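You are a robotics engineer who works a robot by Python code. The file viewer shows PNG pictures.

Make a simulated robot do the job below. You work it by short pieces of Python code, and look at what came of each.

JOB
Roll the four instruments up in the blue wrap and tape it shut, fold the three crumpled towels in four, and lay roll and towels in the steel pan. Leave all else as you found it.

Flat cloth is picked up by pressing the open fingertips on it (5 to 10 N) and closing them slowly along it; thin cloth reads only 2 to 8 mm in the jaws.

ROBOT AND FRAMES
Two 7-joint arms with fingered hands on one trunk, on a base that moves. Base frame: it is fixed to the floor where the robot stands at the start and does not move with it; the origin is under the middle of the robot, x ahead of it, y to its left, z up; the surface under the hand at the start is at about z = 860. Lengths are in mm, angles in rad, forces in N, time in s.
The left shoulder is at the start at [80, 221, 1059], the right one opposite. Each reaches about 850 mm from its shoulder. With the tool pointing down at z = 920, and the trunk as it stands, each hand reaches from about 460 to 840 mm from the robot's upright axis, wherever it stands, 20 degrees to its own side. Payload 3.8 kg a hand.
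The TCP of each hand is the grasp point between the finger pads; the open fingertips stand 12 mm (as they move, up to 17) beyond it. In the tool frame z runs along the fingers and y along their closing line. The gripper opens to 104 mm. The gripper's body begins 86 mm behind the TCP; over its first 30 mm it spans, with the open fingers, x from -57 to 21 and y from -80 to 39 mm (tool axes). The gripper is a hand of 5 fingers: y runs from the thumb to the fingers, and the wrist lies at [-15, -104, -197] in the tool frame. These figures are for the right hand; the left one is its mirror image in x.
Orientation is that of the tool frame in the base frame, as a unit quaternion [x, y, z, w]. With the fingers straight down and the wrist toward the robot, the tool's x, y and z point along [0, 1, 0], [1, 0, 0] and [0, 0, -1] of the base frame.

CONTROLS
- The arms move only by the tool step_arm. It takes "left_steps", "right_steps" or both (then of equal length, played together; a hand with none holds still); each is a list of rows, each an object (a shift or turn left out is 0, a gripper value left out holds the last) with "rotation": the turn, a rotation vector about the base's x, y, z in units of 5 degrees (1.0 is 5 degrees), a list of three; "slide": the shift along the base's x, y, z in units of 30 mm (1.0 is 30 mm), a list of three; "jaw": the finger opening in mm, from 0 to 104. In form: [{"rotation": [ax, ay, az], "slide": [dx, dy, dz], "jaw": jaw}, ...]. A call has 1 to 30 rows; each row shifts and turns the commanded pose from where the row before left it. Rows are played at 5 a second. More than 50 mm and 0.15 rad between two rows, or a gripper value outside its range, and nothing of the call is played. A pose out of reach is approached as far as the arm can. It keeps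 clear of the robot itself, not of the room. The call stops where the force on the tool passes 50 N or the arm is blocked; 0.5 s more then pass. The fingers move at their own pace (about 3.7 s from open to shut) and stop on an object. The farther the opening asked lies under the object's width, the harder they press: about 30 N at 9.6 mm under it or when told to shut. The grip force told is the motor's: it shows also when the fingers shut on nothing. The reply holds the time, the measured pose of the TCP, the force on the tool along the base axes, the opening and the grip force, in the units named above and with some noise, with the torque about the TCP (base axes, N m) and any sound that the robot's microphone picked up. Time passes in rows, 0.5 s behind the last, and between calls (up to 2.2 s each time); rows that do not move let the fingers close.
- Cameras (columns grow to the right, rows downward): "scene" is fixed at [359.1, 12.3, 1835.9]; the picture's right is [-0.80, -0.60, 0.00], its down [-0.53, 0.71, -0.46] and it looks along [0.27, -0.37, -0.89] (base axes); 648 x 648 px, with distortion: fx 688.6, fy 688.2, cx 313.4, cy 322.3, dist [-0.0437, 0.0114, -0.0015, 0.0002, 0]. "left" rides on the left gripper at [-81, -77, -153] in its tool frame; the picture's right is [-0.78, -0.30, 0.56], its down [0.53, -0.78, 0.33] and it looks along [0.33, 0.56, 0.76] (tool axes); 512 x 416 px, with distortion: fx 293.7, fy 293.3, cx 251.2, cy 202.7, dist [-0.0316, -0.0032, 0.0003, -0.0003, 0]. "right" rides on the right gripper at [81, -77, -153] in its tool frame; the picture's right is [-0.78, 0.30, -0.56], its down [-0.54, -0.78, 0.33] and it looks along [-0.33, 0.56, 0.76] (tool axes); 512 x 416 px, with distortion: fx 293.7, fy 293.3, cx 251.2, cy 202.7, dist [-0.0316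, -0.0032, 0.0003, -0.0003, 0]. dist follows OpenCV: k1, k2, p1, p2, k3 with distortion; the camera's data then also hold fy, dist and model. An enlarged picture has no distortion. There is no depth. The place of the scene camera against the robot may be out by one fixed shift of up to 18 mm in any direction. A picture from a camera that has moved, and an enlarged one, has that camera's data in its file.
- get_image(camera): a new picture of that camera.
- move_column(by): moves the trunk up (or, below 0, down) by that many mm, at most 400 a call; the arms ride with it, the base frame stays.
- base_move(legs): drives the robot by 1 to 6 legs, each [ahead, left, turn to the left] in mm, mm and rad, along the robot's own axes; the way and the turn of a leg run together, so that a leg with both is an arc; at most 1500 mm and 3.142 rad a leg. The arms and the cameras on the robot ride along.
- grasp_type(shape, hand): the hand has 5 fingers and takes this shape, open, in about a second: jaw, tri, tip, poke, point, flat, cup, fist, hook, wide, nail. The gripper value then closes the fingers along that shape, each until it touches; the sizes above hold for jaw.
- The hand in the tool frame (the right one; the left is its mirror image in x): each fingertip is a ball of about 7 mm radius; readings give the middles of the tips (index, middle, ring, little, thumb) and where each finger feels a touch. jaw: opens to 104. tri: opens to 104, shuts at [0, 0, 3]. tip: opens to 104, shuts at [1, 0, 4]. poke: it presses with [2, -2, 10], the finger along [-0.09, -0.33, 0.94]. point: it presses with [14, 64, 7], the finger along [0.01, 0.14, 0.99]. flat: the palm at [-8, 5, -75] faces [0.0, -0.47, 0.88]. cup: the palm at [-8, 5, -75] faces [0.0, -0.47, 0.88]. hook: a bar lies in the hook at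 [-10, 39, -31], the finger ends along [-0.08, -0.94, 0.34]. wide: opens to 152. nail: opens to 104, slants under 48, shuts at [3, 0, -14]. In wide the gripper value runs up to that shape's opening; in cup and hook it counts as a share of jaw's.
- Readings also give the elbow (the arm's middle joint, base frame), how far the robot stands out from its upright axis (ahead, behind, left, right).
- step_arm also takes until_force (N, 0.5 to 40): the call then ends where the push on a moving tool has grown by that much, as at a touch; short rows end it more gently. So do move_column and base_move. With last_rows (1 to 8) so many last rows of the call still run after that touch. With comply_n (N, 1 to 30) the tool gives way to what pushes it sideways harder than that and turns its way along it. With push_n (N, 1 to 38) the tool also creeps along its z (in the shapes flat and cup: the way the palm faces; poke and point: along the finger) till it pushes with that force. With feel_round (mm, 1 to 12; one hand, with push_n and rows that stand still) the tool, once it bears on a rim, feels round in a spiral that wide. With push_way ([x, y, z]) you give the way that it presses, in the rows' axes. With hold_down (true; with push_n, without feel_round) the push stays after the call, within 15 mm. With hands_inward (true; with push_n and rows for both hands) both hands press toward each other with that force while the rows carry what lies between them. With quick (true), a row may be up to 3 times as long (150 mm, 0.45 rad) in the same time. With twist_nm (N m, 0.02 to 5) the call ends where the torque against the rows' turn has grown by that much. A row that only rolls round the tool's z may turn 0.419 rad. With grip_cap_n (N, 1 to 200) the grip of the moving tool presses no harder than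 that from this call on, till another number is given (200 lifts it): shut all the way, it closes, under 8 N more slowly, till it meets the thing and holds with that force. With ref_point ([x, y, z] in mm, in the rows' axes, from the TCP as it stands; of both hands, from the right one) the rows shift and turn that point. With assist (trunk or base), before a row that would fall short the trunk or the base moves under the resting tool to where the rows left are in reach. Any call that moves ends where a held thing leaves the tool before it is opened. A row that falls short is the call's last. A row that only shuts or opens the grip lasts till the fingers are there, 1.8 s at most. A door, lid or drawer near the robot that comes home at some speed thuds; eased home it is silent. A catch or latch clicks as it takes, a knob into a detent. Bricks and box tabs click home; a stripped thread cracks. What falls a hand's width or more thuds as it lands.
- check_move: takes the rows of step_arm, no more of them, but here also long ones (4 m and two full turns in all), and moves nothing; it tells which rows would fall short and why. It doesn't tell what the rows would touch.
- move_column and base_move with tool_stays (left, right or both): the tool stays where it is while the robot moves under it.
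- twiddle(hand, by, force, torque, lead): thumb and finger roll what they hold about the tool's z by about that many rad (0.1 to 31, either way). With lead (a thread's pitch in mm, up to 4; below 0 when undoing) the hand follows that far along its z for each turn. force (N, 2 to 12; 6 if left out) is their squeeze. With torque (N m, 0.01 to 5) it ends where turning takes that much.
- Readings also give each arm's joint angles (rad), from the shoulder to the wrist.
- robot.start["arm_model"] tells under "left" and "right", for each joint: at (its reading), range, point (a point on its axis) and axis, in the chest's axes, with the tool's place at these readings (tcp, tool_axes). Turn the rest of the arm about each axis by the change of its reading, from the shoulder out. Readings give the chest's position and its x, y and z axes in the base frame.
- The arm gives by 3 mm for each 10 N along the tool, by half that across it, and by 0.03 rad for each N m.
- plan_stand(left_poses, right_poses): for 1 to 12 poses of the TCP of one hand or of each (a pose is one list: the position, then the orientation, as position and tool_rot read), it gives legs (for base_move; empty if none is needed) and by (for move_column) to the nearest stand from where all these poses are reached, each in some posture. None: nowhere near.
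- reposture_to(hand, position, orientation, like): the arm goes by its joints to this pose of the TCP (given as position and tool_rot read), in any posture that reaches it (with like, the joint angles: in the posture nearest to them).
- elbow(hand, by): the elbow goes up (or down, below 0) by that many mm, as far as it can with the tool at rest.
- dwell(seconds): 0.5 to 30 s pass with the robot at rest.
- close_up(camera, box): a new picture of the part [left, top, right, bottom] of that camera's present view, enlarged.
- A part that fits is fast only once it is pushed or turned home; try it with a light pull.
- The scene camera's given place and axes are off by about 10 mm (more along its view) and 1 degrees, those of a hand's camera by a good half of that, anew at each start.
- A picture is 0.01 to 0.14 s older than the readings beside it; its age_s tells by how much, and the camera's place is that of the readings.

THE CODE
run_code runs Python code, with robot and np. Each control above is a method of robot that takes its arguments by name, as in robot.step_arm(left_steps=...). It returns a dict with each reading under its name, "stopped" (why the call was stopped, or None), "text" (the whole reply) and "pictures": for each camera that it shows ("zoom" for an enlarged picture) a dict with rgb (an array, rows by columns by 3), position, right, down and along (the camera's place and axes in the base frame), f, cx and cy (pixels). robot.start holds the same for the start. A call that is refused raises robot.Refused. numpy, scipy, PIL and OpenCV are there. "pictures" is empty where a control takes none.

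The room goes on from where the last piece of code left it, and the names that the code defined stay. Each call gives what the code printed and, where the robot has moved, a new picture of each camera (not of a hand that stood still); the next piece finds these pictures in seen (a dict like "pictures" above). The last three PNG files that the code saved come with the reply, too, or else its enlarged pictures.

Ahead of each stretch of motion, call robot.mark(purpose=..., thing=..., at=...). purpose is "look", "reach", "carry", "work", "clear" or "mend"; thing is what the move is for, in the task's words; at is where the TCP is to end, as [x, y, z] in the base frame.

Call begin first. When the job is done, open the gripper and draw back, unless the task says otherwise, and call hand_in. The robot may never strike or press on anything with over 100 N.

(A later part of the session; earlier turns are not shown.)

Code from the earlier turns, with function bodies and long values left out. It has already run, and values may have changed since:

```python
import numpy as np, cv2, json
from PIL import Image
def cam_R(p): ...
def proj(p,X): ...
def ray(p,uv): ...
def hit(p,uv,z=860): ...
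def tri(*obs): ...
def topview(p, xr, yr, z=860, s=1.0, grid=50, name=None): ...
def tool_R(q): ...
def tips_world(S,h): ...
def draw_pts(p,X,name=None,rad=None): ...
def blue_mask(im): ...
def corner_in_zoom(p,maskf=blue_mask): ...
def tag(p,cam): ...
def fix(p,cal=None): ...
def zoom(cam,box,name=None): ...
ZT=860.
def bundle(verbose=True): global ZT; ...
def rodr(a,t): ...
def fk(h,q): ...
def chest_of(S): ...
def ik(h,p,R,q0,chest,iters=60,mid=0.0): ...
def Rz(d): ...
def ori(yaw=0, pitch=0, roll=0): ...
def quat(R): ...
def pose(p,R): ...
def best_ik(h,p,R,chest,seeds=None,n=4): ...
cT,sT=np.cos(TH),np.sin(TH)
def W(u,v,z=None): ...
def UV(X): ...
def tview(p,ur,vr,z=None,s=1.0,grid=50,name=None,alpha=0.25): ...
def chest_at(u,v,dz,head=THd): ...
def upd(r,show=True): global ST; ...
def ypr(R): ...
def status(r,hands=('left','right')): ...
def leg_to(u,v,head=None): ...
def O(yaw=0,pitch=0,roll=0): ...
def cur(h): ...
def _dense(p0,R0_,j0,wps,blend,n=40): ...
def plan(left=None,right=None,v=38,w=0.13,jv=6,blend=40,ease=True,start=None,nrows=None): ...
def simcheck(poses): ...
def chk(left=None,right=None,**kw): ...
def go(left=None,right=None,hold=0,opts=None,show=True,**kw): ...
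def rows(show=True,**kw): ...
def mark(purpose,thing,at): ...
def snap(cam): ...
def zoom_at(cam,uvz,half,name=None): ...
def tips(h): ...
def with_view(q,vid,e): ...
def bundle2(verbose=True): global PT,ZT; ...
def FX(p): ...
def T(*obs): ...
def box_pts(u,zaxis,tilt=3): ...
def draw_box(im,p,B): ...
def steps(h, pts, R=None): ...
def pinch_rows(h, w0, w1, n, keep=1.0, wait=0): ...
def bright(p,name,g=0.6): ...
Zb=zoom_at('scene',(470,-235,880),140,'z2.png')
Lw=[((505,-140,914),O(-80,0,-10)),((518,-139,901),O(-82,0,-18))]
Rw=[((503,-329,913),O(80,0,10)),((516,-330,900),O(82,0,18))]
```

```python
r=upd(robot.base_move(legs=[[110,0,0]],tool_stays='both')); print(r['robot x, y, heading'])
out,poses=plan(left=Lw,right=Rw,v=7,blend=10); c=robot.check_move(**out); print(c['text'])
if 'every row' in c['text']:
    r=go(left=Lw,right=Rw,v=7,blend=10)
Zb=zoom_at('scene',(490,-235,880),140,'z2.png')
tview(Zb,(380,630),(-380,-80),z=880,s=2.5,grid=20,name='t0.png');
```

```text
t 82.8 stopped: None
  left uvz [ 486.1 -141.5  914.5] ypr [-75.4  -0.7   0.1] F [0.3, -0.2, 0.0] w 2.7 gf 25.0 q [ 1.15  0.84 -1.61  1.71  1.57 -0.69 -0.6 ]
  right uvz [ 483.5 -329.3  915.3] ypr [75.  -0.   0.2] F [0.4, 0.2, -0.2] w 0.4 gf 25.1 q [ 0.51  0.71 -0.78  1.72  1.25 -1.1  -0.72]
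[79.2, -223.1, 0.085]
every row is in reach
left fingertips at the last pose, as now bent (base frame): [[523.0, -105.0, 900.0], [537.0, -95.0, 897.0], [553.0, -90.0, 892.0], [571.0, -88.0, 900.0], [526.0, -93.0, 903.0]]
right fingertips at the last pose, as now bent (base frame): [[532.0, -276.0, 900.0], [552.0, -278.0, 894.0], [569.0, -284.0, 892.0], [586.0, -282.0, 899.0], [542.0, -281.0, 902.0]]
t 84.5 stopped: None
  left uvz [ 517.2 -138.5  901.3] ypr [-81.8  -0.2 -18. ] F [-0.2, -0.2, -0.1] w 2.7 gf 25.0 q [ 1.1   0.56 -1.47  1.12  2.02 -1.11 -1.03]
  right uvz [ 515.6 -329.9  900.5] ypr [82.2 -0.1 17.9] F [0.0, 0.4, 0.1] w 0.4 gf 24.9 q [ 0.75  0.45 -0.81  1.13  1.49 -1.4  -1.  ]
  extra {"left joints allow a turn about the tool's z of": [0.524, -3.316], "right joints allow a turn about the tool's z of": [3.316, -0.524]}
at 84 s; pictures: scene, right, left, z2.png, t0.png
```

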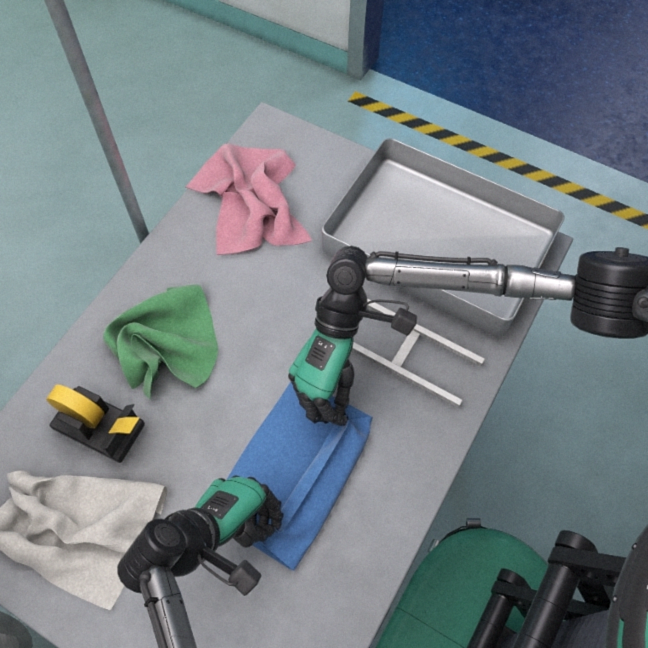

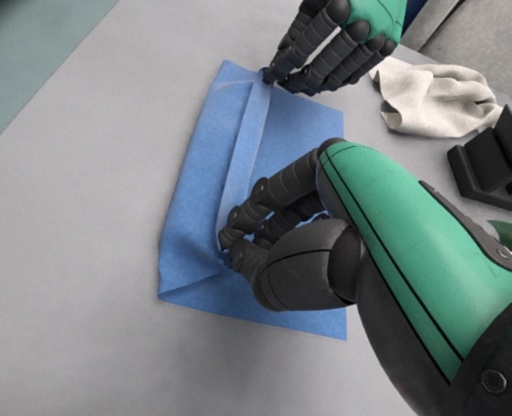

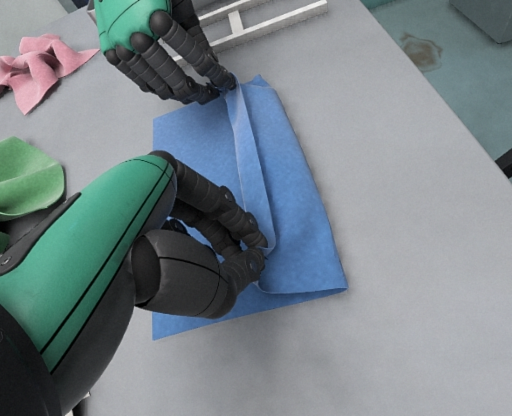

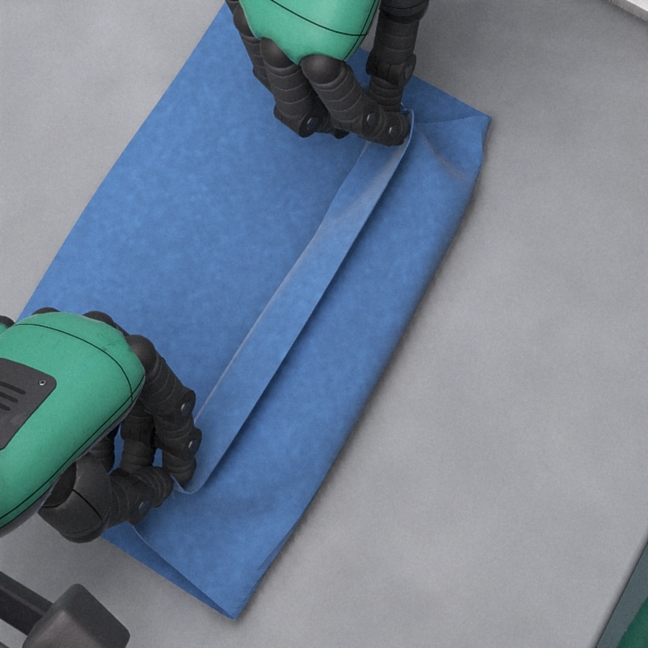

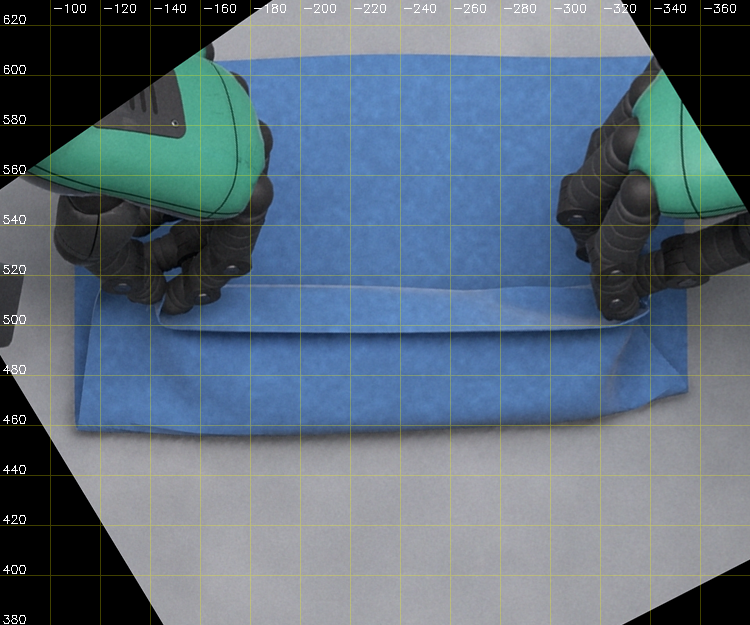

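```python
mark('clear','blue wrap (near flap)',(500,-300,945))
r=go(left=[((524,-136,899),O(-82,0,-16),20),((528,-128,925),O(-72,0,-8),28),((535,-85,975),O(-45,0,0),40)],
     right=[((523,-333,898),O(82,0,16),20),((525,-335,925),O(70,0,8),30),((495,-305,950),O(35,0,0),55)],v=[10,18,30],jv=5.6,blend=15)
Zb=zoom_at('scene',(490,-235,880),140,'z2.png')
tview(Zb,(380,630),(-380,-80),z=880,s=2.5,grid=20,name='t0.png');
```

```text
t 87.2 stopped: None
  left uvz [535.9 -84.9 975.5] ypr [-44.9   0.5   0. ] F [0.1, 0.1, -0.2] w 37.8 gf 0.0 q [ 1.28  1.   -1.63  1.83  1.25 -0.67  0.13]
  right uvz [ 495.7 -304.4  949.9] ypr [34.9  0.2  0.2] F [-0.1, 0.1, 0.1] w 53.4 gf 0.0 q [ 0.44  0.66 -0.78  1.97  0.61 -1.14  0.28]
  extra {"left joints allow a turn about the tool's z of": [2.793, -2.793], "right joints allow a turn about the tool's z of": [1.745, -3.316]}
at 87 s; pictures: scene, right, left, z2.png, t0.png
```

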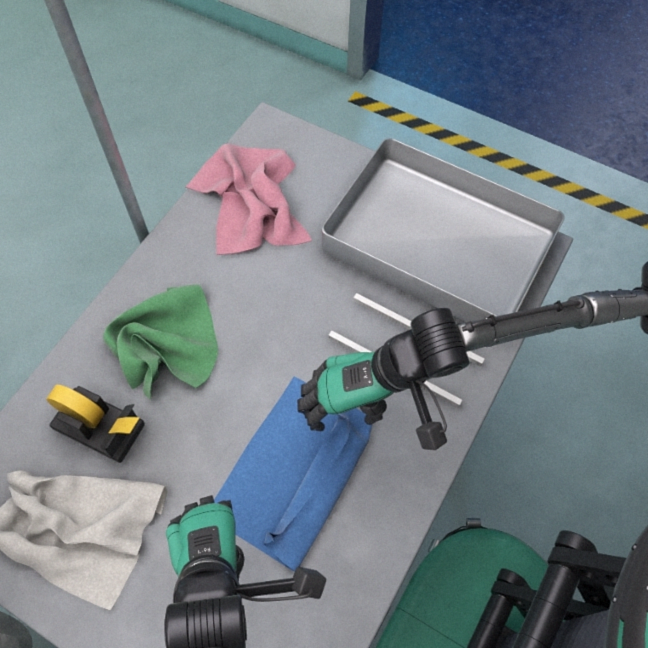

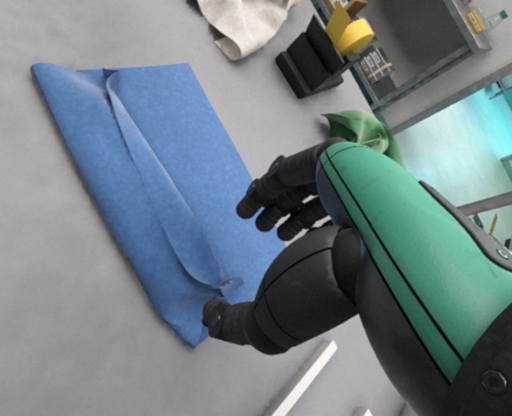

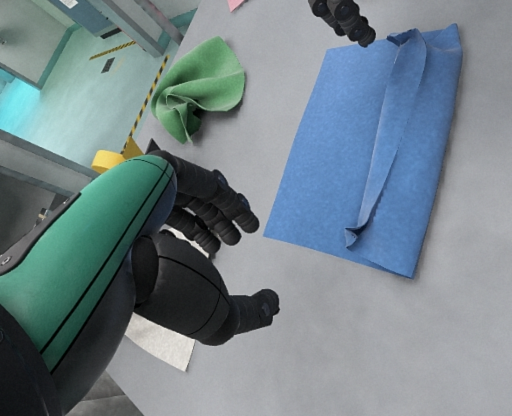

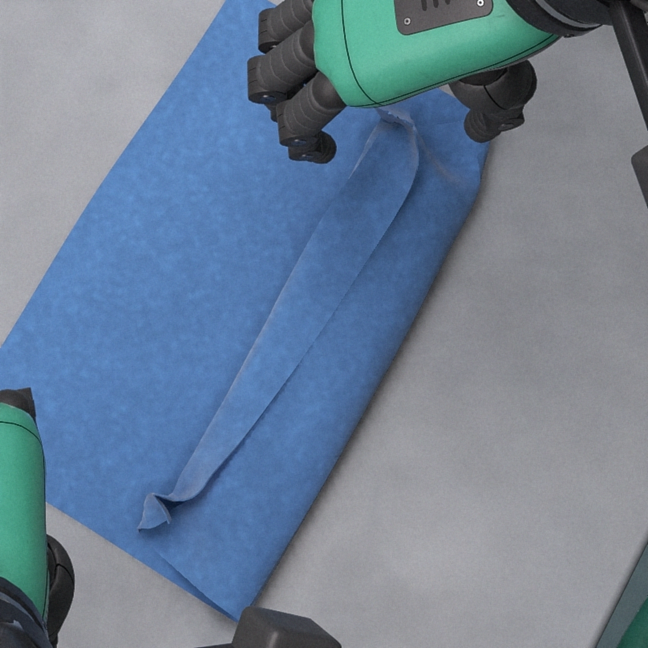

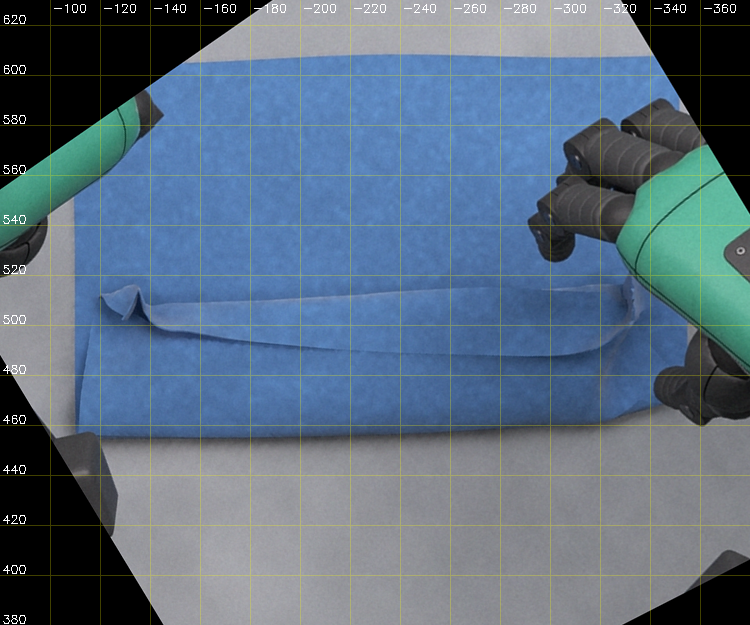

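```python
ZRa=zoom('right',[20,50,300,360]); ZLa=zoom('left',[250,10,480,290])
bright(ZRa,'z0.png',0.9); bright(ZLa,'z1.png',0.9)
def stereo_profile(pa,pb,us,v,half=(3,25),zr=(866,905),step=0.5):
    pa=fix(pa); pb=fix(pb); out=[]
    ga=cv2.cvtColor(pa['rgb'],cv2.COLOR_RGB2GRAY).astype(np.float32); gb=cv2.cvtColor(pb['rgb'],cv2.COLOR_RGB2GRAY).astype(np.float32)
    for u in us:
        U,V=np.meshgrid(np.arange(u-half[0],u+half[0]+.1,.7),np.arange(v-half[1],v+half[1]+.1,.7),indexing='ij'); sc=[]
        zs=np.arange(zr[0],zr[1],step)
        for z in zs:
            X=np.stack([U*cT-V*sT,U*sT+V*cT,np.full(U.shape,z)],-1)
            a=proj(pa,X).astype(np.float32); b=proj(pb,X).astype(np.float32)
            A=cv2.remap(ga,a[...,0],a[...,1],1); B=cv2.remap(gb,b[...,0],b[...,1],1)
            A=cv2.GaussianBlur(A,(0,0),1.2)-cv2.GaussianBlur(A,(0,0),7); B=cv2.GaussianBlur(B,(0,0),1.2)-cv2.GaussianBlur(B,(0,0),7)
            A-=A.mean(1,keepdims=True); B-=B.mean(1,keepdims=True)
            sc.append((A*B).sum()/np.sqrt((A*A).sum()*(B*B).sum()+1e-9))
        i=int(np.argmax(sc)); out.append((int(u),float(zs[i]),round(float(sc[i]),2)))
    return out
for v in (-270,-180):
    print(v,stereo_profile(Zb,ZLa,range(460,545,6),v)); print(v,stereo_profile(Zb,ZRa,range(460,545,6),v))
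```

```text
-270 [(460, 890.0, -0.22), (466, 892.5, 0.04), (472, 892.5, 0.44), (478, 893.5, 0.46), (484, 867.0, 0.47), (490, 887.0, 0.44), (496, 868.5, 0.34), (502, 903.5, 0.52), (508, 899.5, 0.49), (514, 900.0, 0.07), (520, 888.5, 0.12), (526, 883.0, 0.17), (532, 896.0, 0.24), (538, 882.0, 0.24), (544, 879.0, 0.18)]
-270 [(460, 866.5, 0.97), (466, 885.5, 0.27), (472, 902.0, 0.33), (478, 894.5, 0.56), (484, 886.0, 0.72), (490, 896.0, 0.5), (496, 897.5, 0.38), (502, 895.0, 0.59), (508, 893.0, 0.41), (514, 892.0, 0.83), (520, 888.5, 0.41), (526, 869.5, 0.17), (532, 874.5, 0.13), (538, 903.0, 0.23), (544, 887.0, 0.3)]
-180 [(460, 903.0, 0.25), (466, 870.0, 0.19), (472, 904.5, 0.35), (478, 866.0, 0.27), (484, 904.5, 0.37), (490, 866.0, 0.43), (496, 882.5, 0.69), (502, 866.0, 0.36), (508, 886.5, 0.54), (514, 904.5, 0.16), (520, 866.0, 0.26), (526, 885.5, 0.25), (532, 879.0, 0.35), (538, 878.5, 0.26), (544, 883.5, 0.35)]
-180 [(460, 866.0, 0.51), (466, 888.5, 0.51), (472, 879.5, 0.27), (478, 866.0, 0.31), (484, 891.5, 0.53), (490, 884.5, 0.87), (496, 882.5, 0.89), (502, 892.0, 0.49), (508, 878.0, 0.77), (514, 881.0, 0.39), (520, 880.0, 0.39), (526, 879.0, 0.23), (532, 879.0, 0.31), (538, 872.5, 0.23), (544, 873.5, 0.21)]
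at 87 s; pictures: z0.png, z1.png
```

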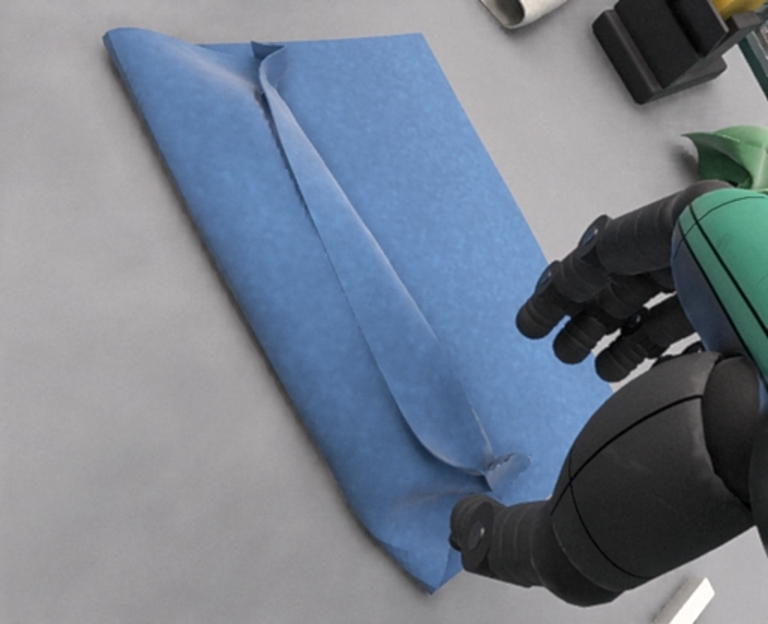

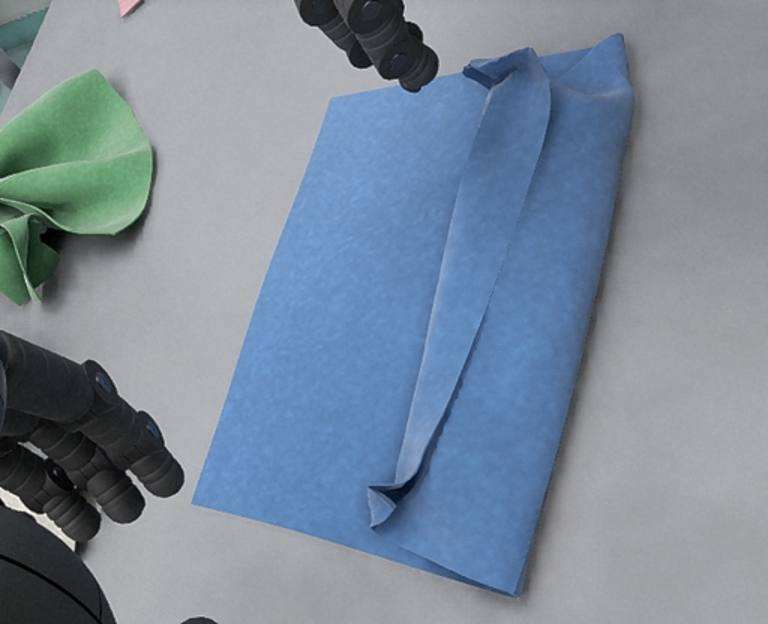

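```python
def tool_pt(h,p,uv,xt):
    t,R=cur(h); q=fix(p); o=R.T@(q['position']-t); d=R.T@ray(q,uv); return (o+d*(xt-o[0])/d[0]).round(1)
print('DIP',tool_pt('right',ZRa,(548/1.5,275/1.5),13),'PIP',tool_pt('right',ZRa,(592/1.5,232/1.5),14))
mark('reach','blue wrap with the instruments (rolling grip)',(476,-252,881))
r=go(right=[((479,-256,925),O(3,2,2),50),((478,-252,897),O(0,3,3),50),((477,-252,881),O(0,3,3),49)],v=[25,16,7],blend=12,hold=1)
print(tips('right'))
bright(zoom('right',[100,120,330,340]),'z0.png',0.8)
Zb=zoom_at('scene',(485,-235,880),140,'z2.png')
```

```text
DIP [ 13.   42.7 -10.4] PIP [ 14.   49.  -32.7]
t 89.8 stopped: None
  right uvz [ 476.5 -252.8  880.7] ypr [0.  3.1 2.7] F [0.2, 0.2, 0.0] w 49.5 gf 0.0 q [ 0.26  0.37 -0.89  1.87 -0.12 -1.27  1.  ]
  extra {"right joints allow a turn about the tool's z of": [1.222, -4.014]}
[[ 508.2 -246.4  879. ]
 [ 508.8 -263.6  877.9]
 [ 509.8 -280.8  881.3]
 [ 511.5 -296.   891.8]
 [ 443.6 -252.8  875.2]]
at 90 s; pictures: scene, right, z0.png, z2.png
```

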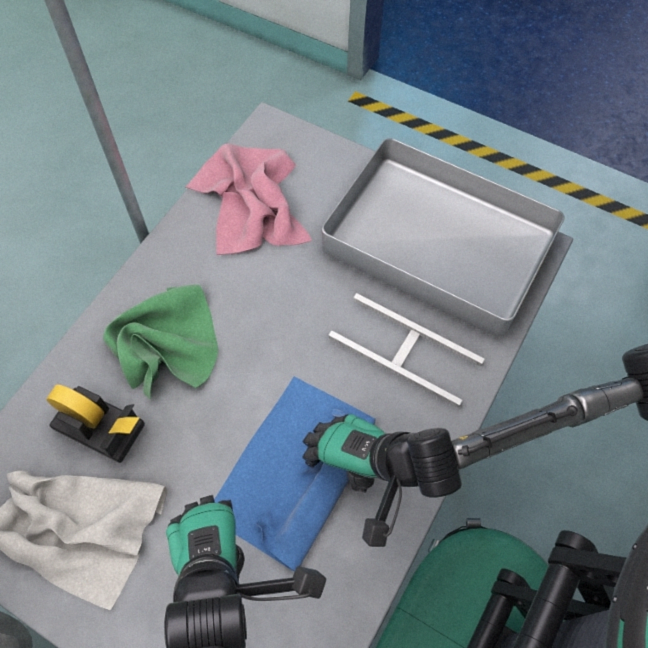

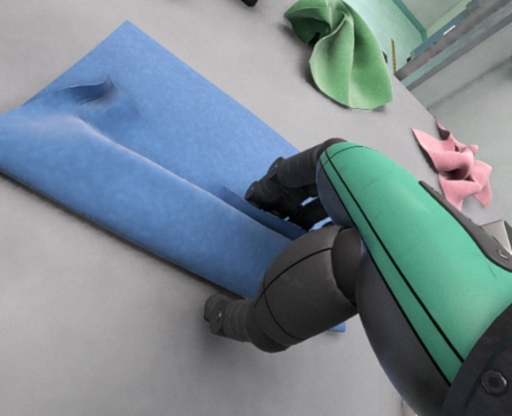

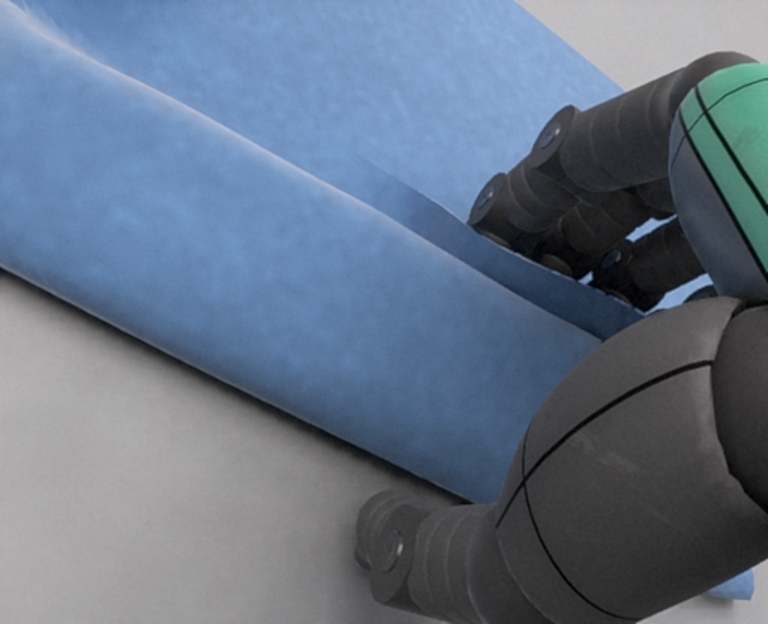

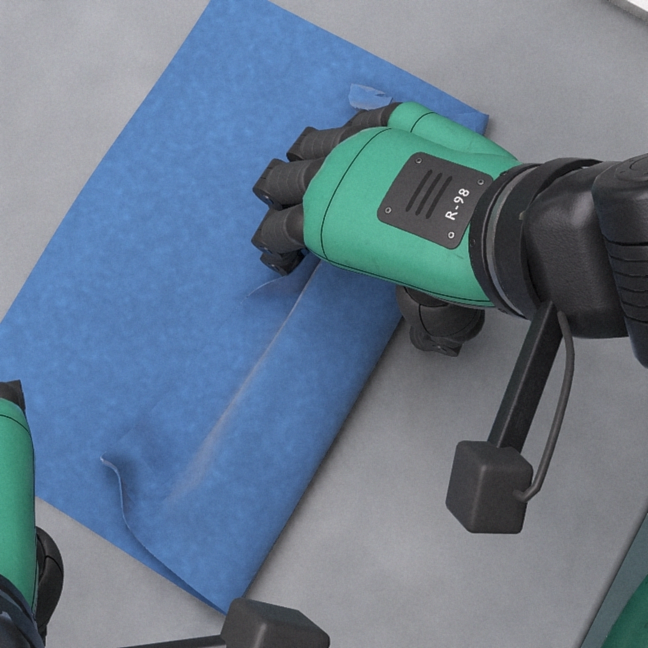

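```python
r=rows(right_steps=[{'jaw':w} for w in (44,39,34,29,24,19,14)]+[{},{}],grip_cap_n=16)
print(tips('right'))
Za=zoom('right',[100,120,330,340]); bright(Za,'z0.png',0.8)
Zb=zoom_at('scene',(485,-235,880),140,'z2.png')
tview(Zb,(380,630),(-380,-80),z=880,s=2.5,grid=20,name='t0.png');
```

```text
t 92.2 stopped: None
  right uvz [ 477.  -252.8  881.8] ypr [0.  3.3 2.7] F [0.7, 0.0, 2.5] w 31.6 gf 15.7 q [ 0.26  0.37 -0.89  1.87 -0.12 -1.27  1.  ]
  extra {'left_mean force': [0.26, -0.16, -0.09], 'right_mean force': [0.56, 0.09, 1.52], 'right_touch': [[6.5, 19.7, 5.2], [-11.1, 18.8, 4.2], [-27.9, 16.5, 4.5], None, [1.1, -15.6, 2.4]], "right joints allow a turn about the tool's z of": [1.222, -4.014]}
[[ 502.4 -246.9  879.2]
 [ 500.6 -263.7  878.8]
 [ 498.9 -279.5  880.3]
 [ 496.9 -296.5  892.5]
 [ 455.2 -251.8  877.6]]
at 92 s; pictures: scene, right, z0.png, z2.png, t0.png
```

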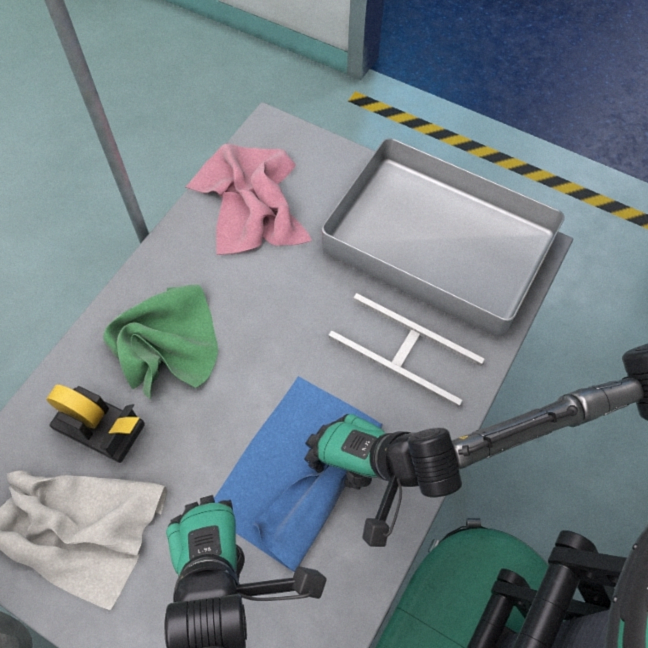

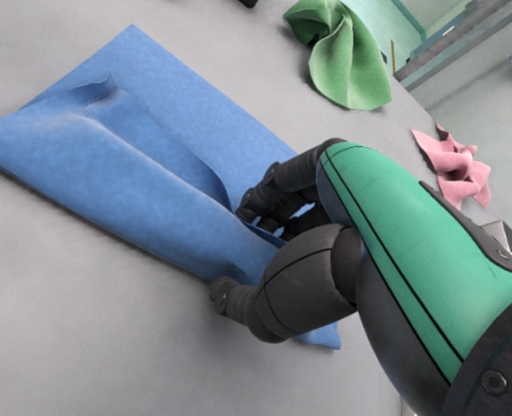

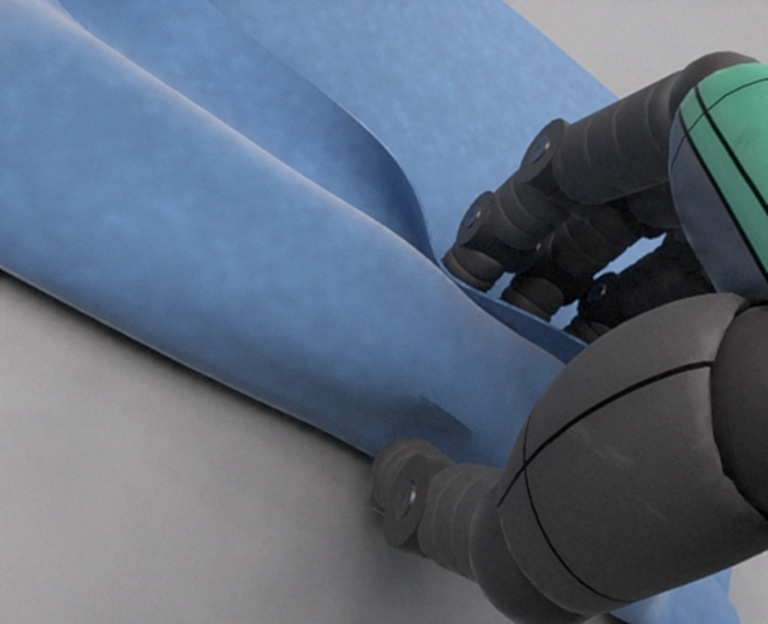

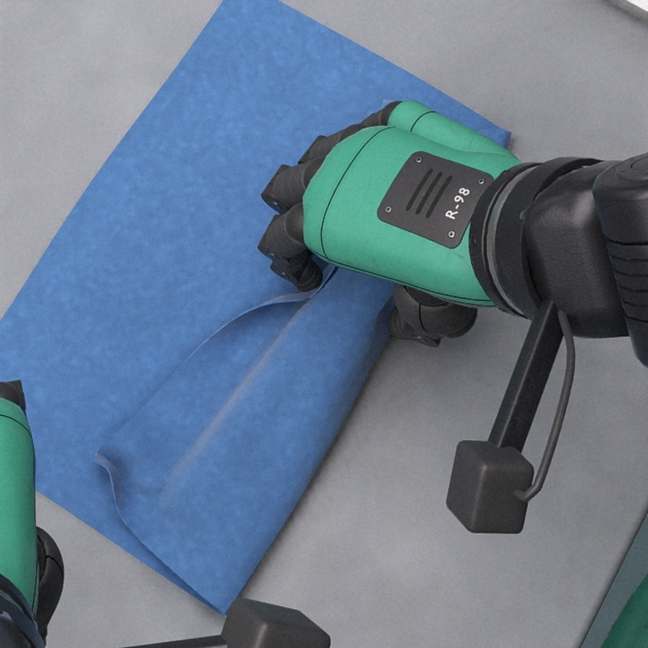

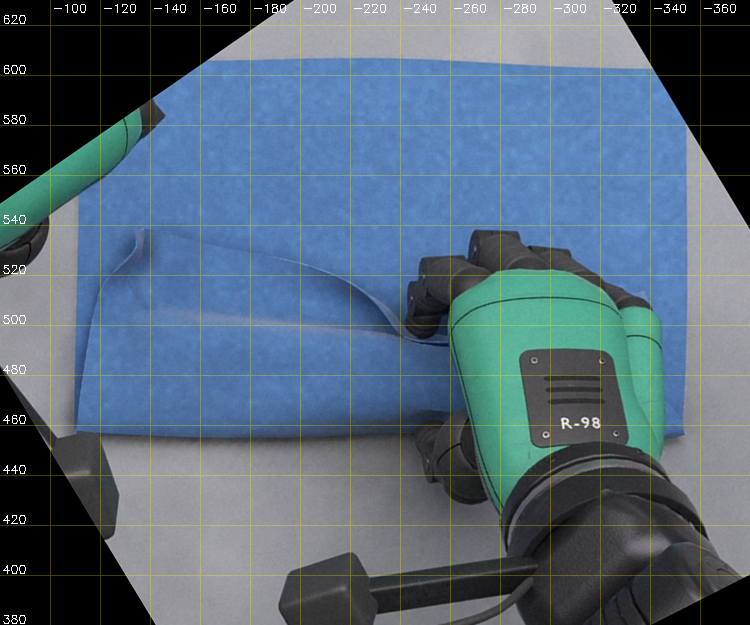

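```python
DIP=tool_pt('right',Za,(475/1.5,222/1.5),13); PIP=tool_pt('right',Za,(541/1.5,150/1.5),14); print(DIP,PIP)
def clearance(phi,yt=24.5):
    s,c=np.sin(np.radians(phi)),np.cos(np.radians(phi)); d=yt-24.5
    return max(yt*s+3.5*c+7,(DIP[1]+1+.8*d)*s+DIP[2]*c+8.5,(PIP[1]+9+.5*d)*s+(PIP[2]-2)*c+9,14*c+17*s+2)
print([(p,round(clearance(p),1)) for p in range(0,80,10)])
ZTT=866.5
wp=[]
for phi in np.linspace(5,62,9):
    wp.append(((477-phi*0.12,-253,ZTT+clearance(phi)+2.5),O(0,-phi,2)))
chk(right=wp,v=8,w=0.11,blend=3)
```

```text
[13.  33.5 -8.4] [ 14.   43.6 -30. ]
[(0, np.float64(16.0)), (10, np.float64(18.7)), (20, np.float64(21.0)), (30, np.float64(22.6)), (40, np.float64(25.4)), (50, np.float64(29.5)), (60, np.float64(38.6)), (70, np.float64(47.5))]
 sim right err 0.0 margin 0.25 q [ 0.99  0.08 -1.1   0.79  1.15 -1.75  0.66] elbow [ 321. -445. 1163.]
 rows 12
every row is in reach
right fingertips at the last pose, as now bent (base frame): [[497.0, -205.0, 885.0], [497.0, -222.0, 886.0], [500.0, -238.0, 888.0], [511.0, -253.0, 896.0], [476.0, -212.0, 927.0]]
at 92 s; pictures: scene
```

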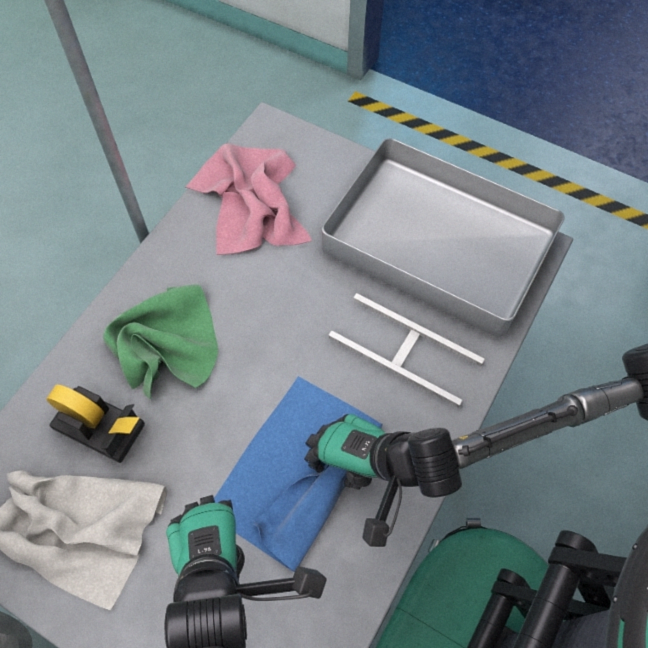

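```python
mark('work','blue wrap (roll the instruments up)',(470,-253,904))
wp=[((477-phi*0.12,-253,ZTT+clearance(phi)+2),O(0,-phi,2)) for phi in np.linspace(5,57,8)]
r=go(right=wp,v=8,w=0.10,blend=3)
print(tips('right'))
bright(zoom('left',[250,0,500,290]),'z1.png',0.8)
bright(zoom('right',[0,60,330,340]),'z0.png',0.8)
Zb=zoom_at('scene',(485,-235,880),140,'z2.png')
```

```text
t 95.1 stopped: None
  right uvz [ 468.9 -252.9  903.3] ypr [  0.3 -57.3   2.1] F [0.0, 0.5, -0.7] w 24.2 gf 16.1 q [ 0.89  0.11 -0.97  0.94  0.98 -1.76  0.69]
  extra {'right_touch': [[8.9, 21.9, 12.1], [-12.4, 22.2, 12.5], None, None, [0.1, -12.2, 3.6]], "right joints allow a turn about the tool's z of": [0.698, -1.047]}
[[ 477.6 -247.3  882.7]
 [ 477.1 -264.   880.5]
 [ 477.4 -279.   890. ]
 [ 486.2 -296.5  895.6]
 [ 457.9 -252.5  916.6]]
at 95 s; pictures: scene, right, z1.png, z0.png, z2.png
```

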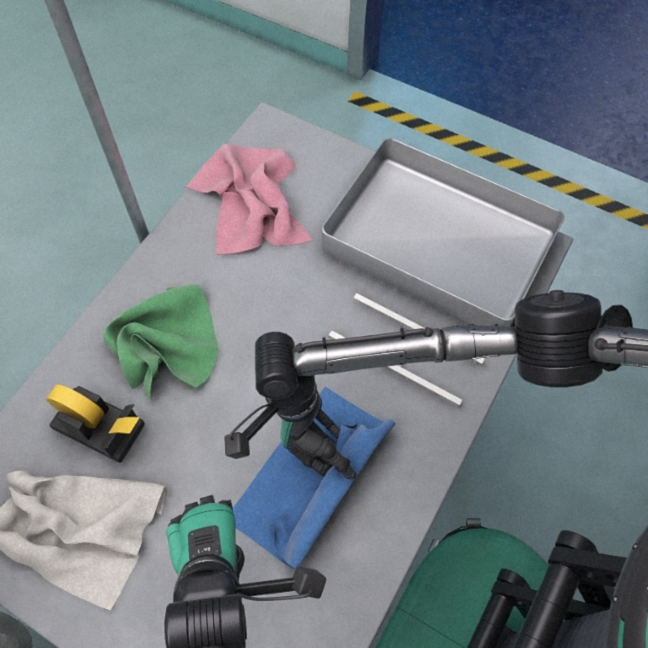

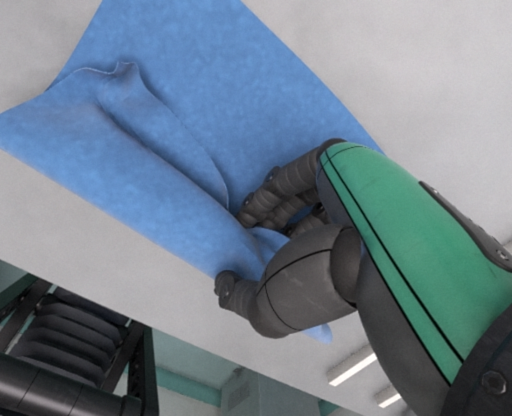

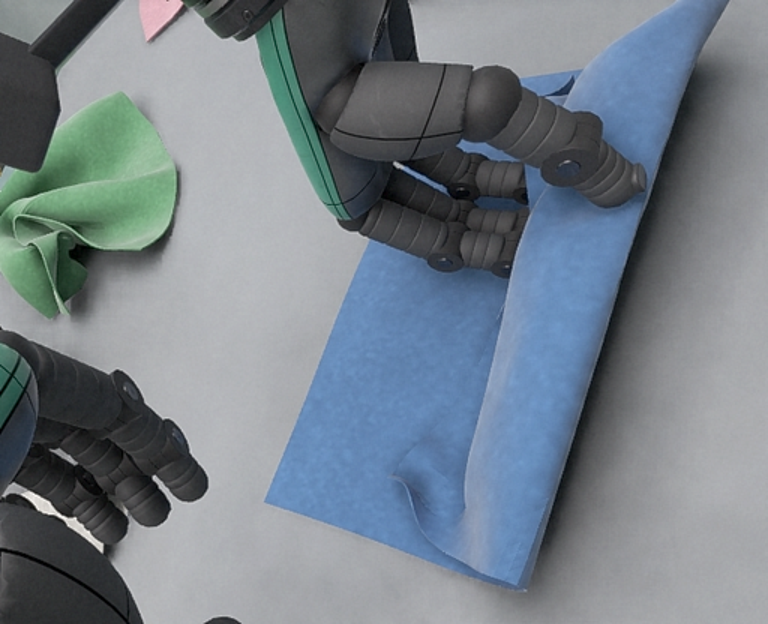

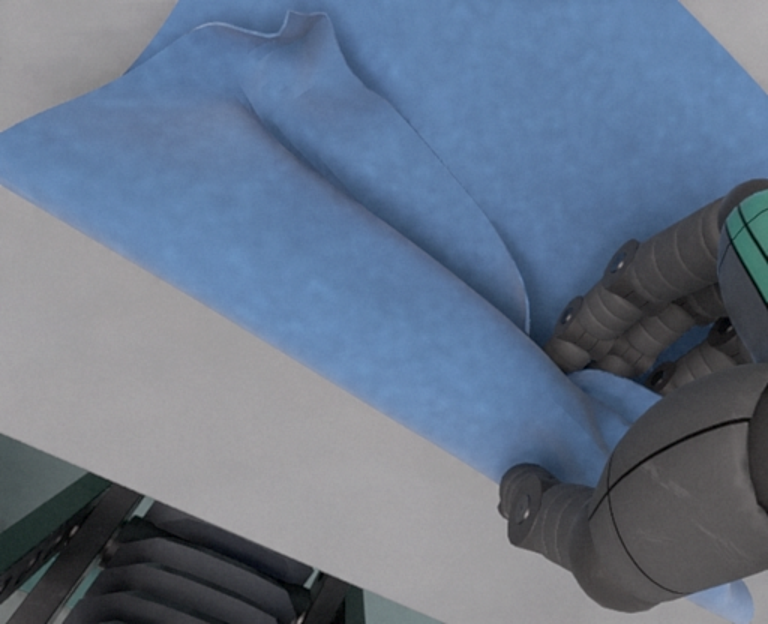

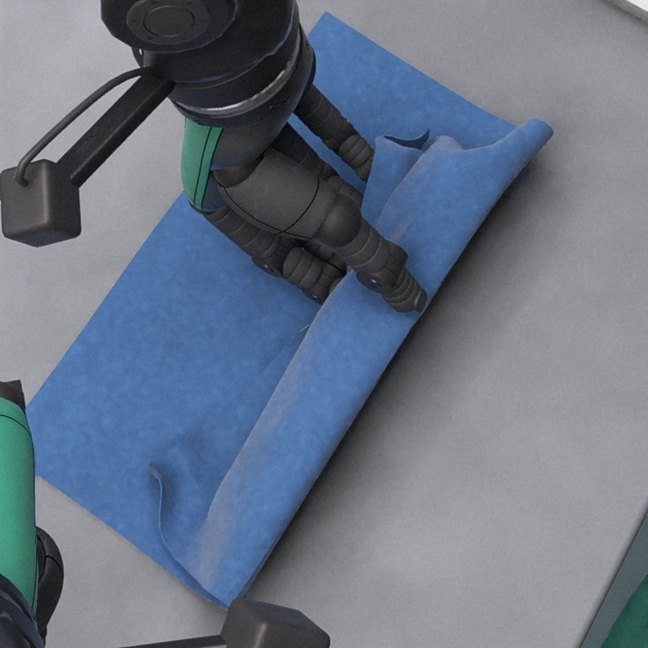

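```python
mark('work','blue wrap (let the roll settle forward, fingers out)',(478,-253,925))
r=go(right=[((473,-253,904),O(0,-57,2),32),((497,-253,903),O(0,-52,2),36),((500,-253,912),O(0,-35,2),46),((478,-253,930),O(0,-5,2),54)],v=[6,8,12,20],w=0.13,jv=4,blend=8)
Zb=zoom_at('scene',(480,-235,880),140,'z2.png')
bright(zoom('left',[250,0,500,290]),'z1.png',0.8)
tview(Zb,(380,630),(-380,-80),z=880,s=2.5,grid=20,name='t0.png');
```

```text
t 98.7 stopped: None
  right uvz [ 478.  -253.   930.3] ypr [-0.1 -4.8  2.3] F [0.1, -0.2, 0.2] w 53.4 gf 0.0 q [ 0.66  0.51 -1.14  1.92  0.3  -1.45  1.18]
  extra {"right joints allow a turn about the tool's z of": [0.873, -3.84]}
at 99 s; pictures: scene, right, z2.png, z1.png, t0.png
```

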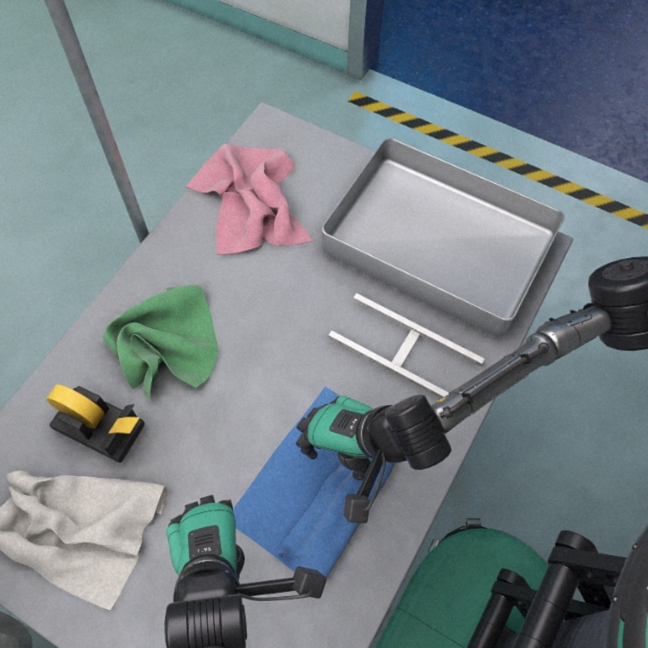

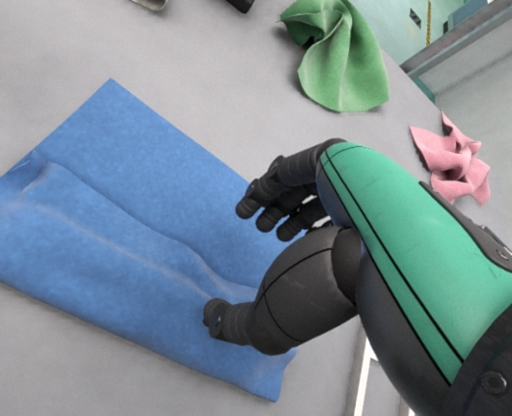

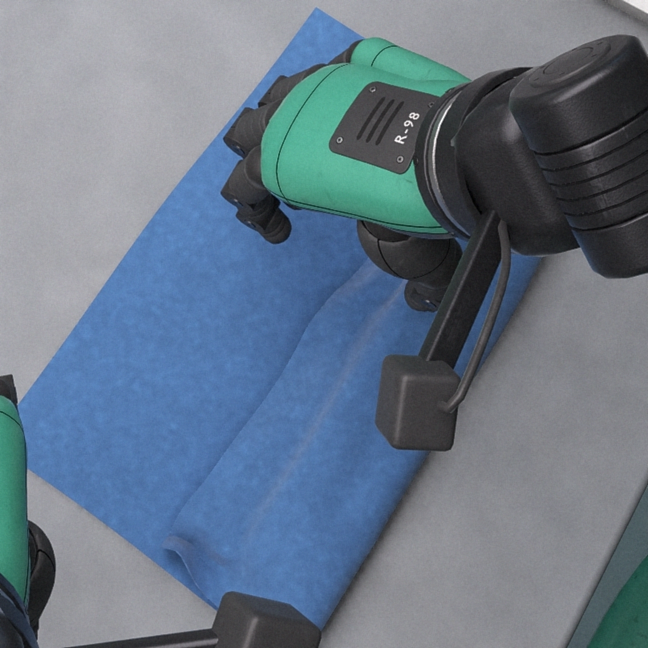

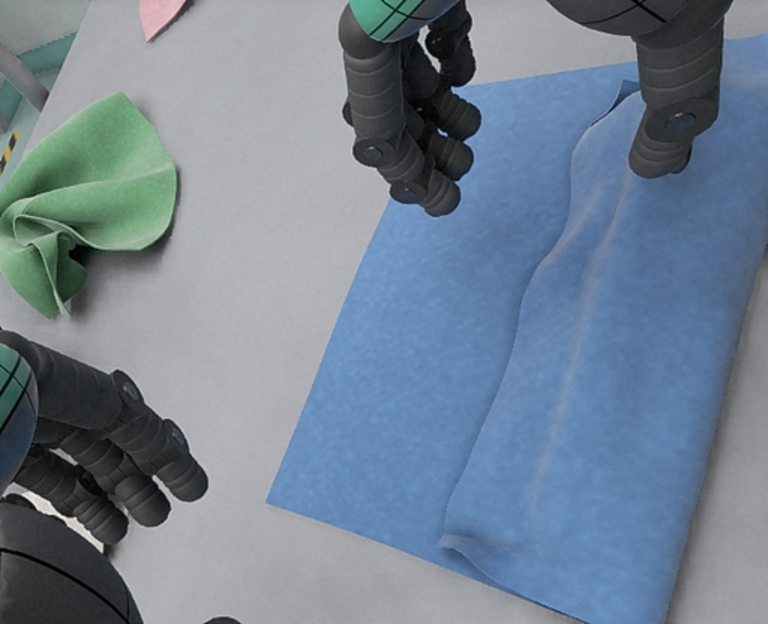

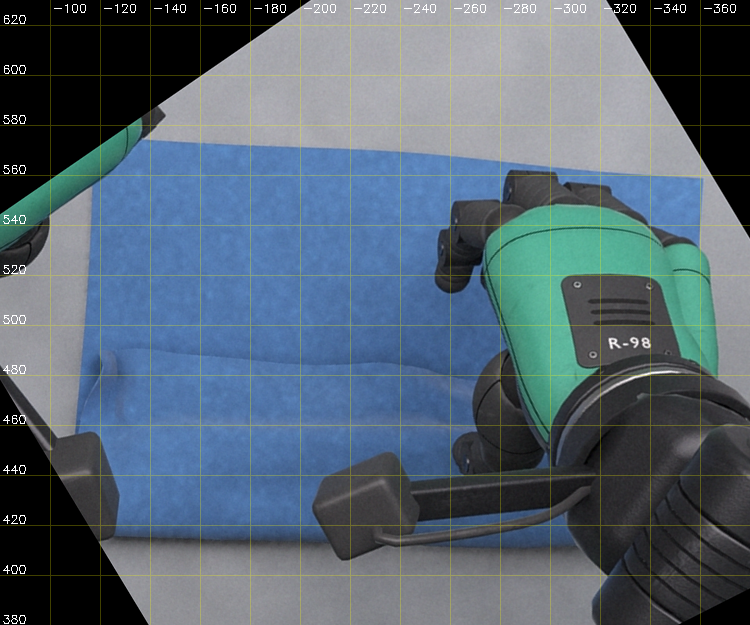

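```python
PL=snap('left'); PR=snap('right')
for cam,u in [('scene',(327,388)),('left',(270,238)),('right',(110,79))]:
    p=zoom(cam,[u[0]-30,u[1]-30,u[0]+30,u[1]+30]); c=corner_in_zoom(p); print(cam,[UV(hit(fix(p),k,ZT+.5)).round(1) for k in c])
tview(PL,(380,630),(-380,-80),z=880,s=2.5,grid=20,name='t0.png');tview(PR,(380,630),(-380,-80),z=880,s=2.5,grid=20,name='t1.png');
```

```text
scene [array([ 521.2, -365.4,  867. ]), array([ 523.9, -359.4,  867. ]), array([ 523.7, -353.3,  867. ]), array([ 525.3, -354.2,  867. ]), array([ 524.2, -366.4,  867. ]), array([ 532.4, -364.1,  867. ]), array([ 534.5, -359.3,  867. ]), array([ 533.9, -353. ,  867. ]), array([ 532.1, -351.8,  867. ]), array([ 529.7, -352.4,  867. ]), array([ 531.5, -349.7,  867. ]), array([ 530.1, -350.3,  867. ]), array([ 528.5, -349. ,  867. ]), array([ 527.6, -350. ,  867. ]), array([ 526.6, -348.5,  867. ]), array([ 527.6, -349.4,  867. ]), array([ 527.9, -347.4,  867. ]), array([ 529.5, -348.5,  867. ]), array([ 531.7, -347.2,  867. ]), array([ 529.3, -346.2,  867. ]), array([ 531.4, -346. ,  867. ]), array([ 532.3, -343.9,  867. ]), array([ 536. , -343.9,  867. ]), array([ 536.1, -341.6,  867. ]), array([ 538.6, -338.6,  867. ]), array([ 521.8, -343.1,  867. ]), array([ 519.3, -347.9,  867. ]), array([ 506.4, -352.3,  867. ]), array([ 504.6, -354.2,  867. ]), array([ 506.5, -355.3,  867. ])]
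left [array([ 583.9, -120.1,  867. ])]
right [array([ 577.8, -112.8,  867. ])]
at 99 s; pictures: t0.png, t1.png
```

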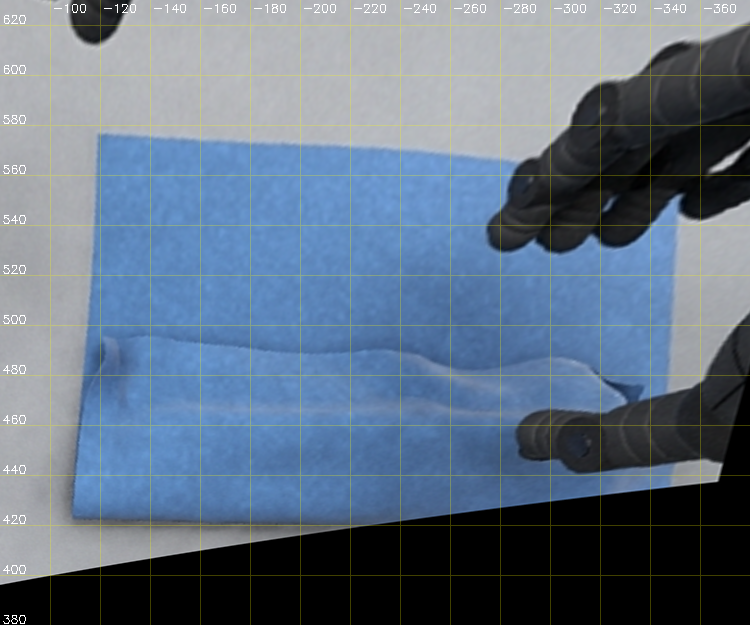

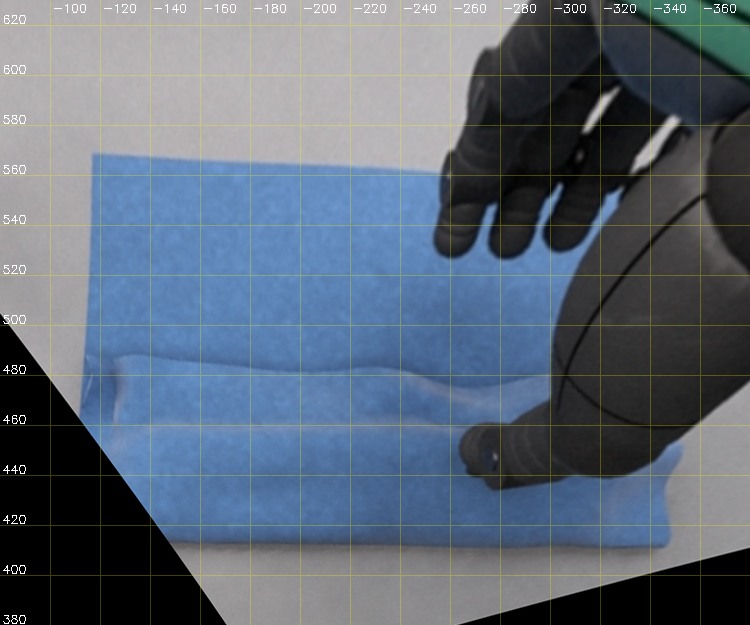

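```python
print(UV(hit(fix(Zb),(317,9),ZT+.5)).round(1))
Lw=[((560,-125,930),O(-75,3,0),33),((563,-143,889),O(-84,4.5,0),33)]
Rw=[((530,-320,925),O(55,2,0),38),((549,-337.5,889),O(76,4.5,0),33)]
chk(left=Lw,right=Rw)
mark('reach','blue wrap (far corners)',(549,-337.5,880))
r=go(left=Lw,right=Rw,v=[30,18],blend=20,hold=1)
def tipview(h,name,half=50,zs=None):
    t=UV(cur(h)[0]); zs=ZT+.5 if zs is None else zs
    p=zoom_at(h,(t[0],t[1],zs),half*1.3); s=6
    im=tview(p,(t[0]-half,t[0]+half),(t[1]-half,t[1]+half),z=zs,s=s,grid=10)
    im=(255*(im/255.)**0.8).astype(np.uint8)
    for x in tips(h): cv2.circle(im,(int((t[1]+half-x[1])*s),int((t[0]+half-x[0])*s)),int(2.5*s),(255,0,0),1)
    Image.fromarray(im).save(name); return p
Zc=tipview('left','z0.png'); Za=tipview('right','z1.png')
```

```text
[ 560.3 -365.1  867. ]
 sim left err 0.0 margin 0.71 q [ 0.91  0.56 -1.19  1.17  1.74 -0.98 -1.19] elbow [ 283.  124. 1162.]
 sim right err 0.0 margin 0.59 q [ 0.83  0.69 -1.13  1.35  1.65 -0.89 -1.01] elbow [ 256. -613. 1159.]
 rows 12
every row is in reach
left fingertips at the last pose, as now bent (base frame): [[572.0, -122.0, 887.0], [589.0, -119.0, 887.0], [605.0, -116.0, 890.0], [620.0, -113.0, 903.0], [569.0, -66.0, 884.0]]
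right fingertips at the last pose, as now bent (base frame): [[576.0, -254.0, 888.0], [593.0, -257.0, 888.0], [608.0, -260.0, 892.0], [624.0, -260.0, 904.0], [572.0, -323.0, 884.0]]
t 101.6 stopped: None
  left uvz [ 562.4 -143.6  888.5] ypr [-84.    4.3   0.1] F [0.2, 0.1, 0.0] w 33.1 gf 0.1 q [ 1.09  0.59 -1.5   1.18  1.98 -0.84 -1.23]
  right uvz [ 549.4 -337.8  889.1] ypr [76.1  4.3 -0.1] F [0.1, -0.1, -0.3] w 34.3 gf 0.0 q [ 0.84  0.69 -1.16  1.35  1.66 -0.88 -1.01]
  extra {"left joints allow a turn about the tool's z of": [0.873, -0.349], "right joints allow a turn about the tool's z of": [3.84, -1.222]}
at 102 s; pictures: scene, right, left, z0.png, z1.png
```

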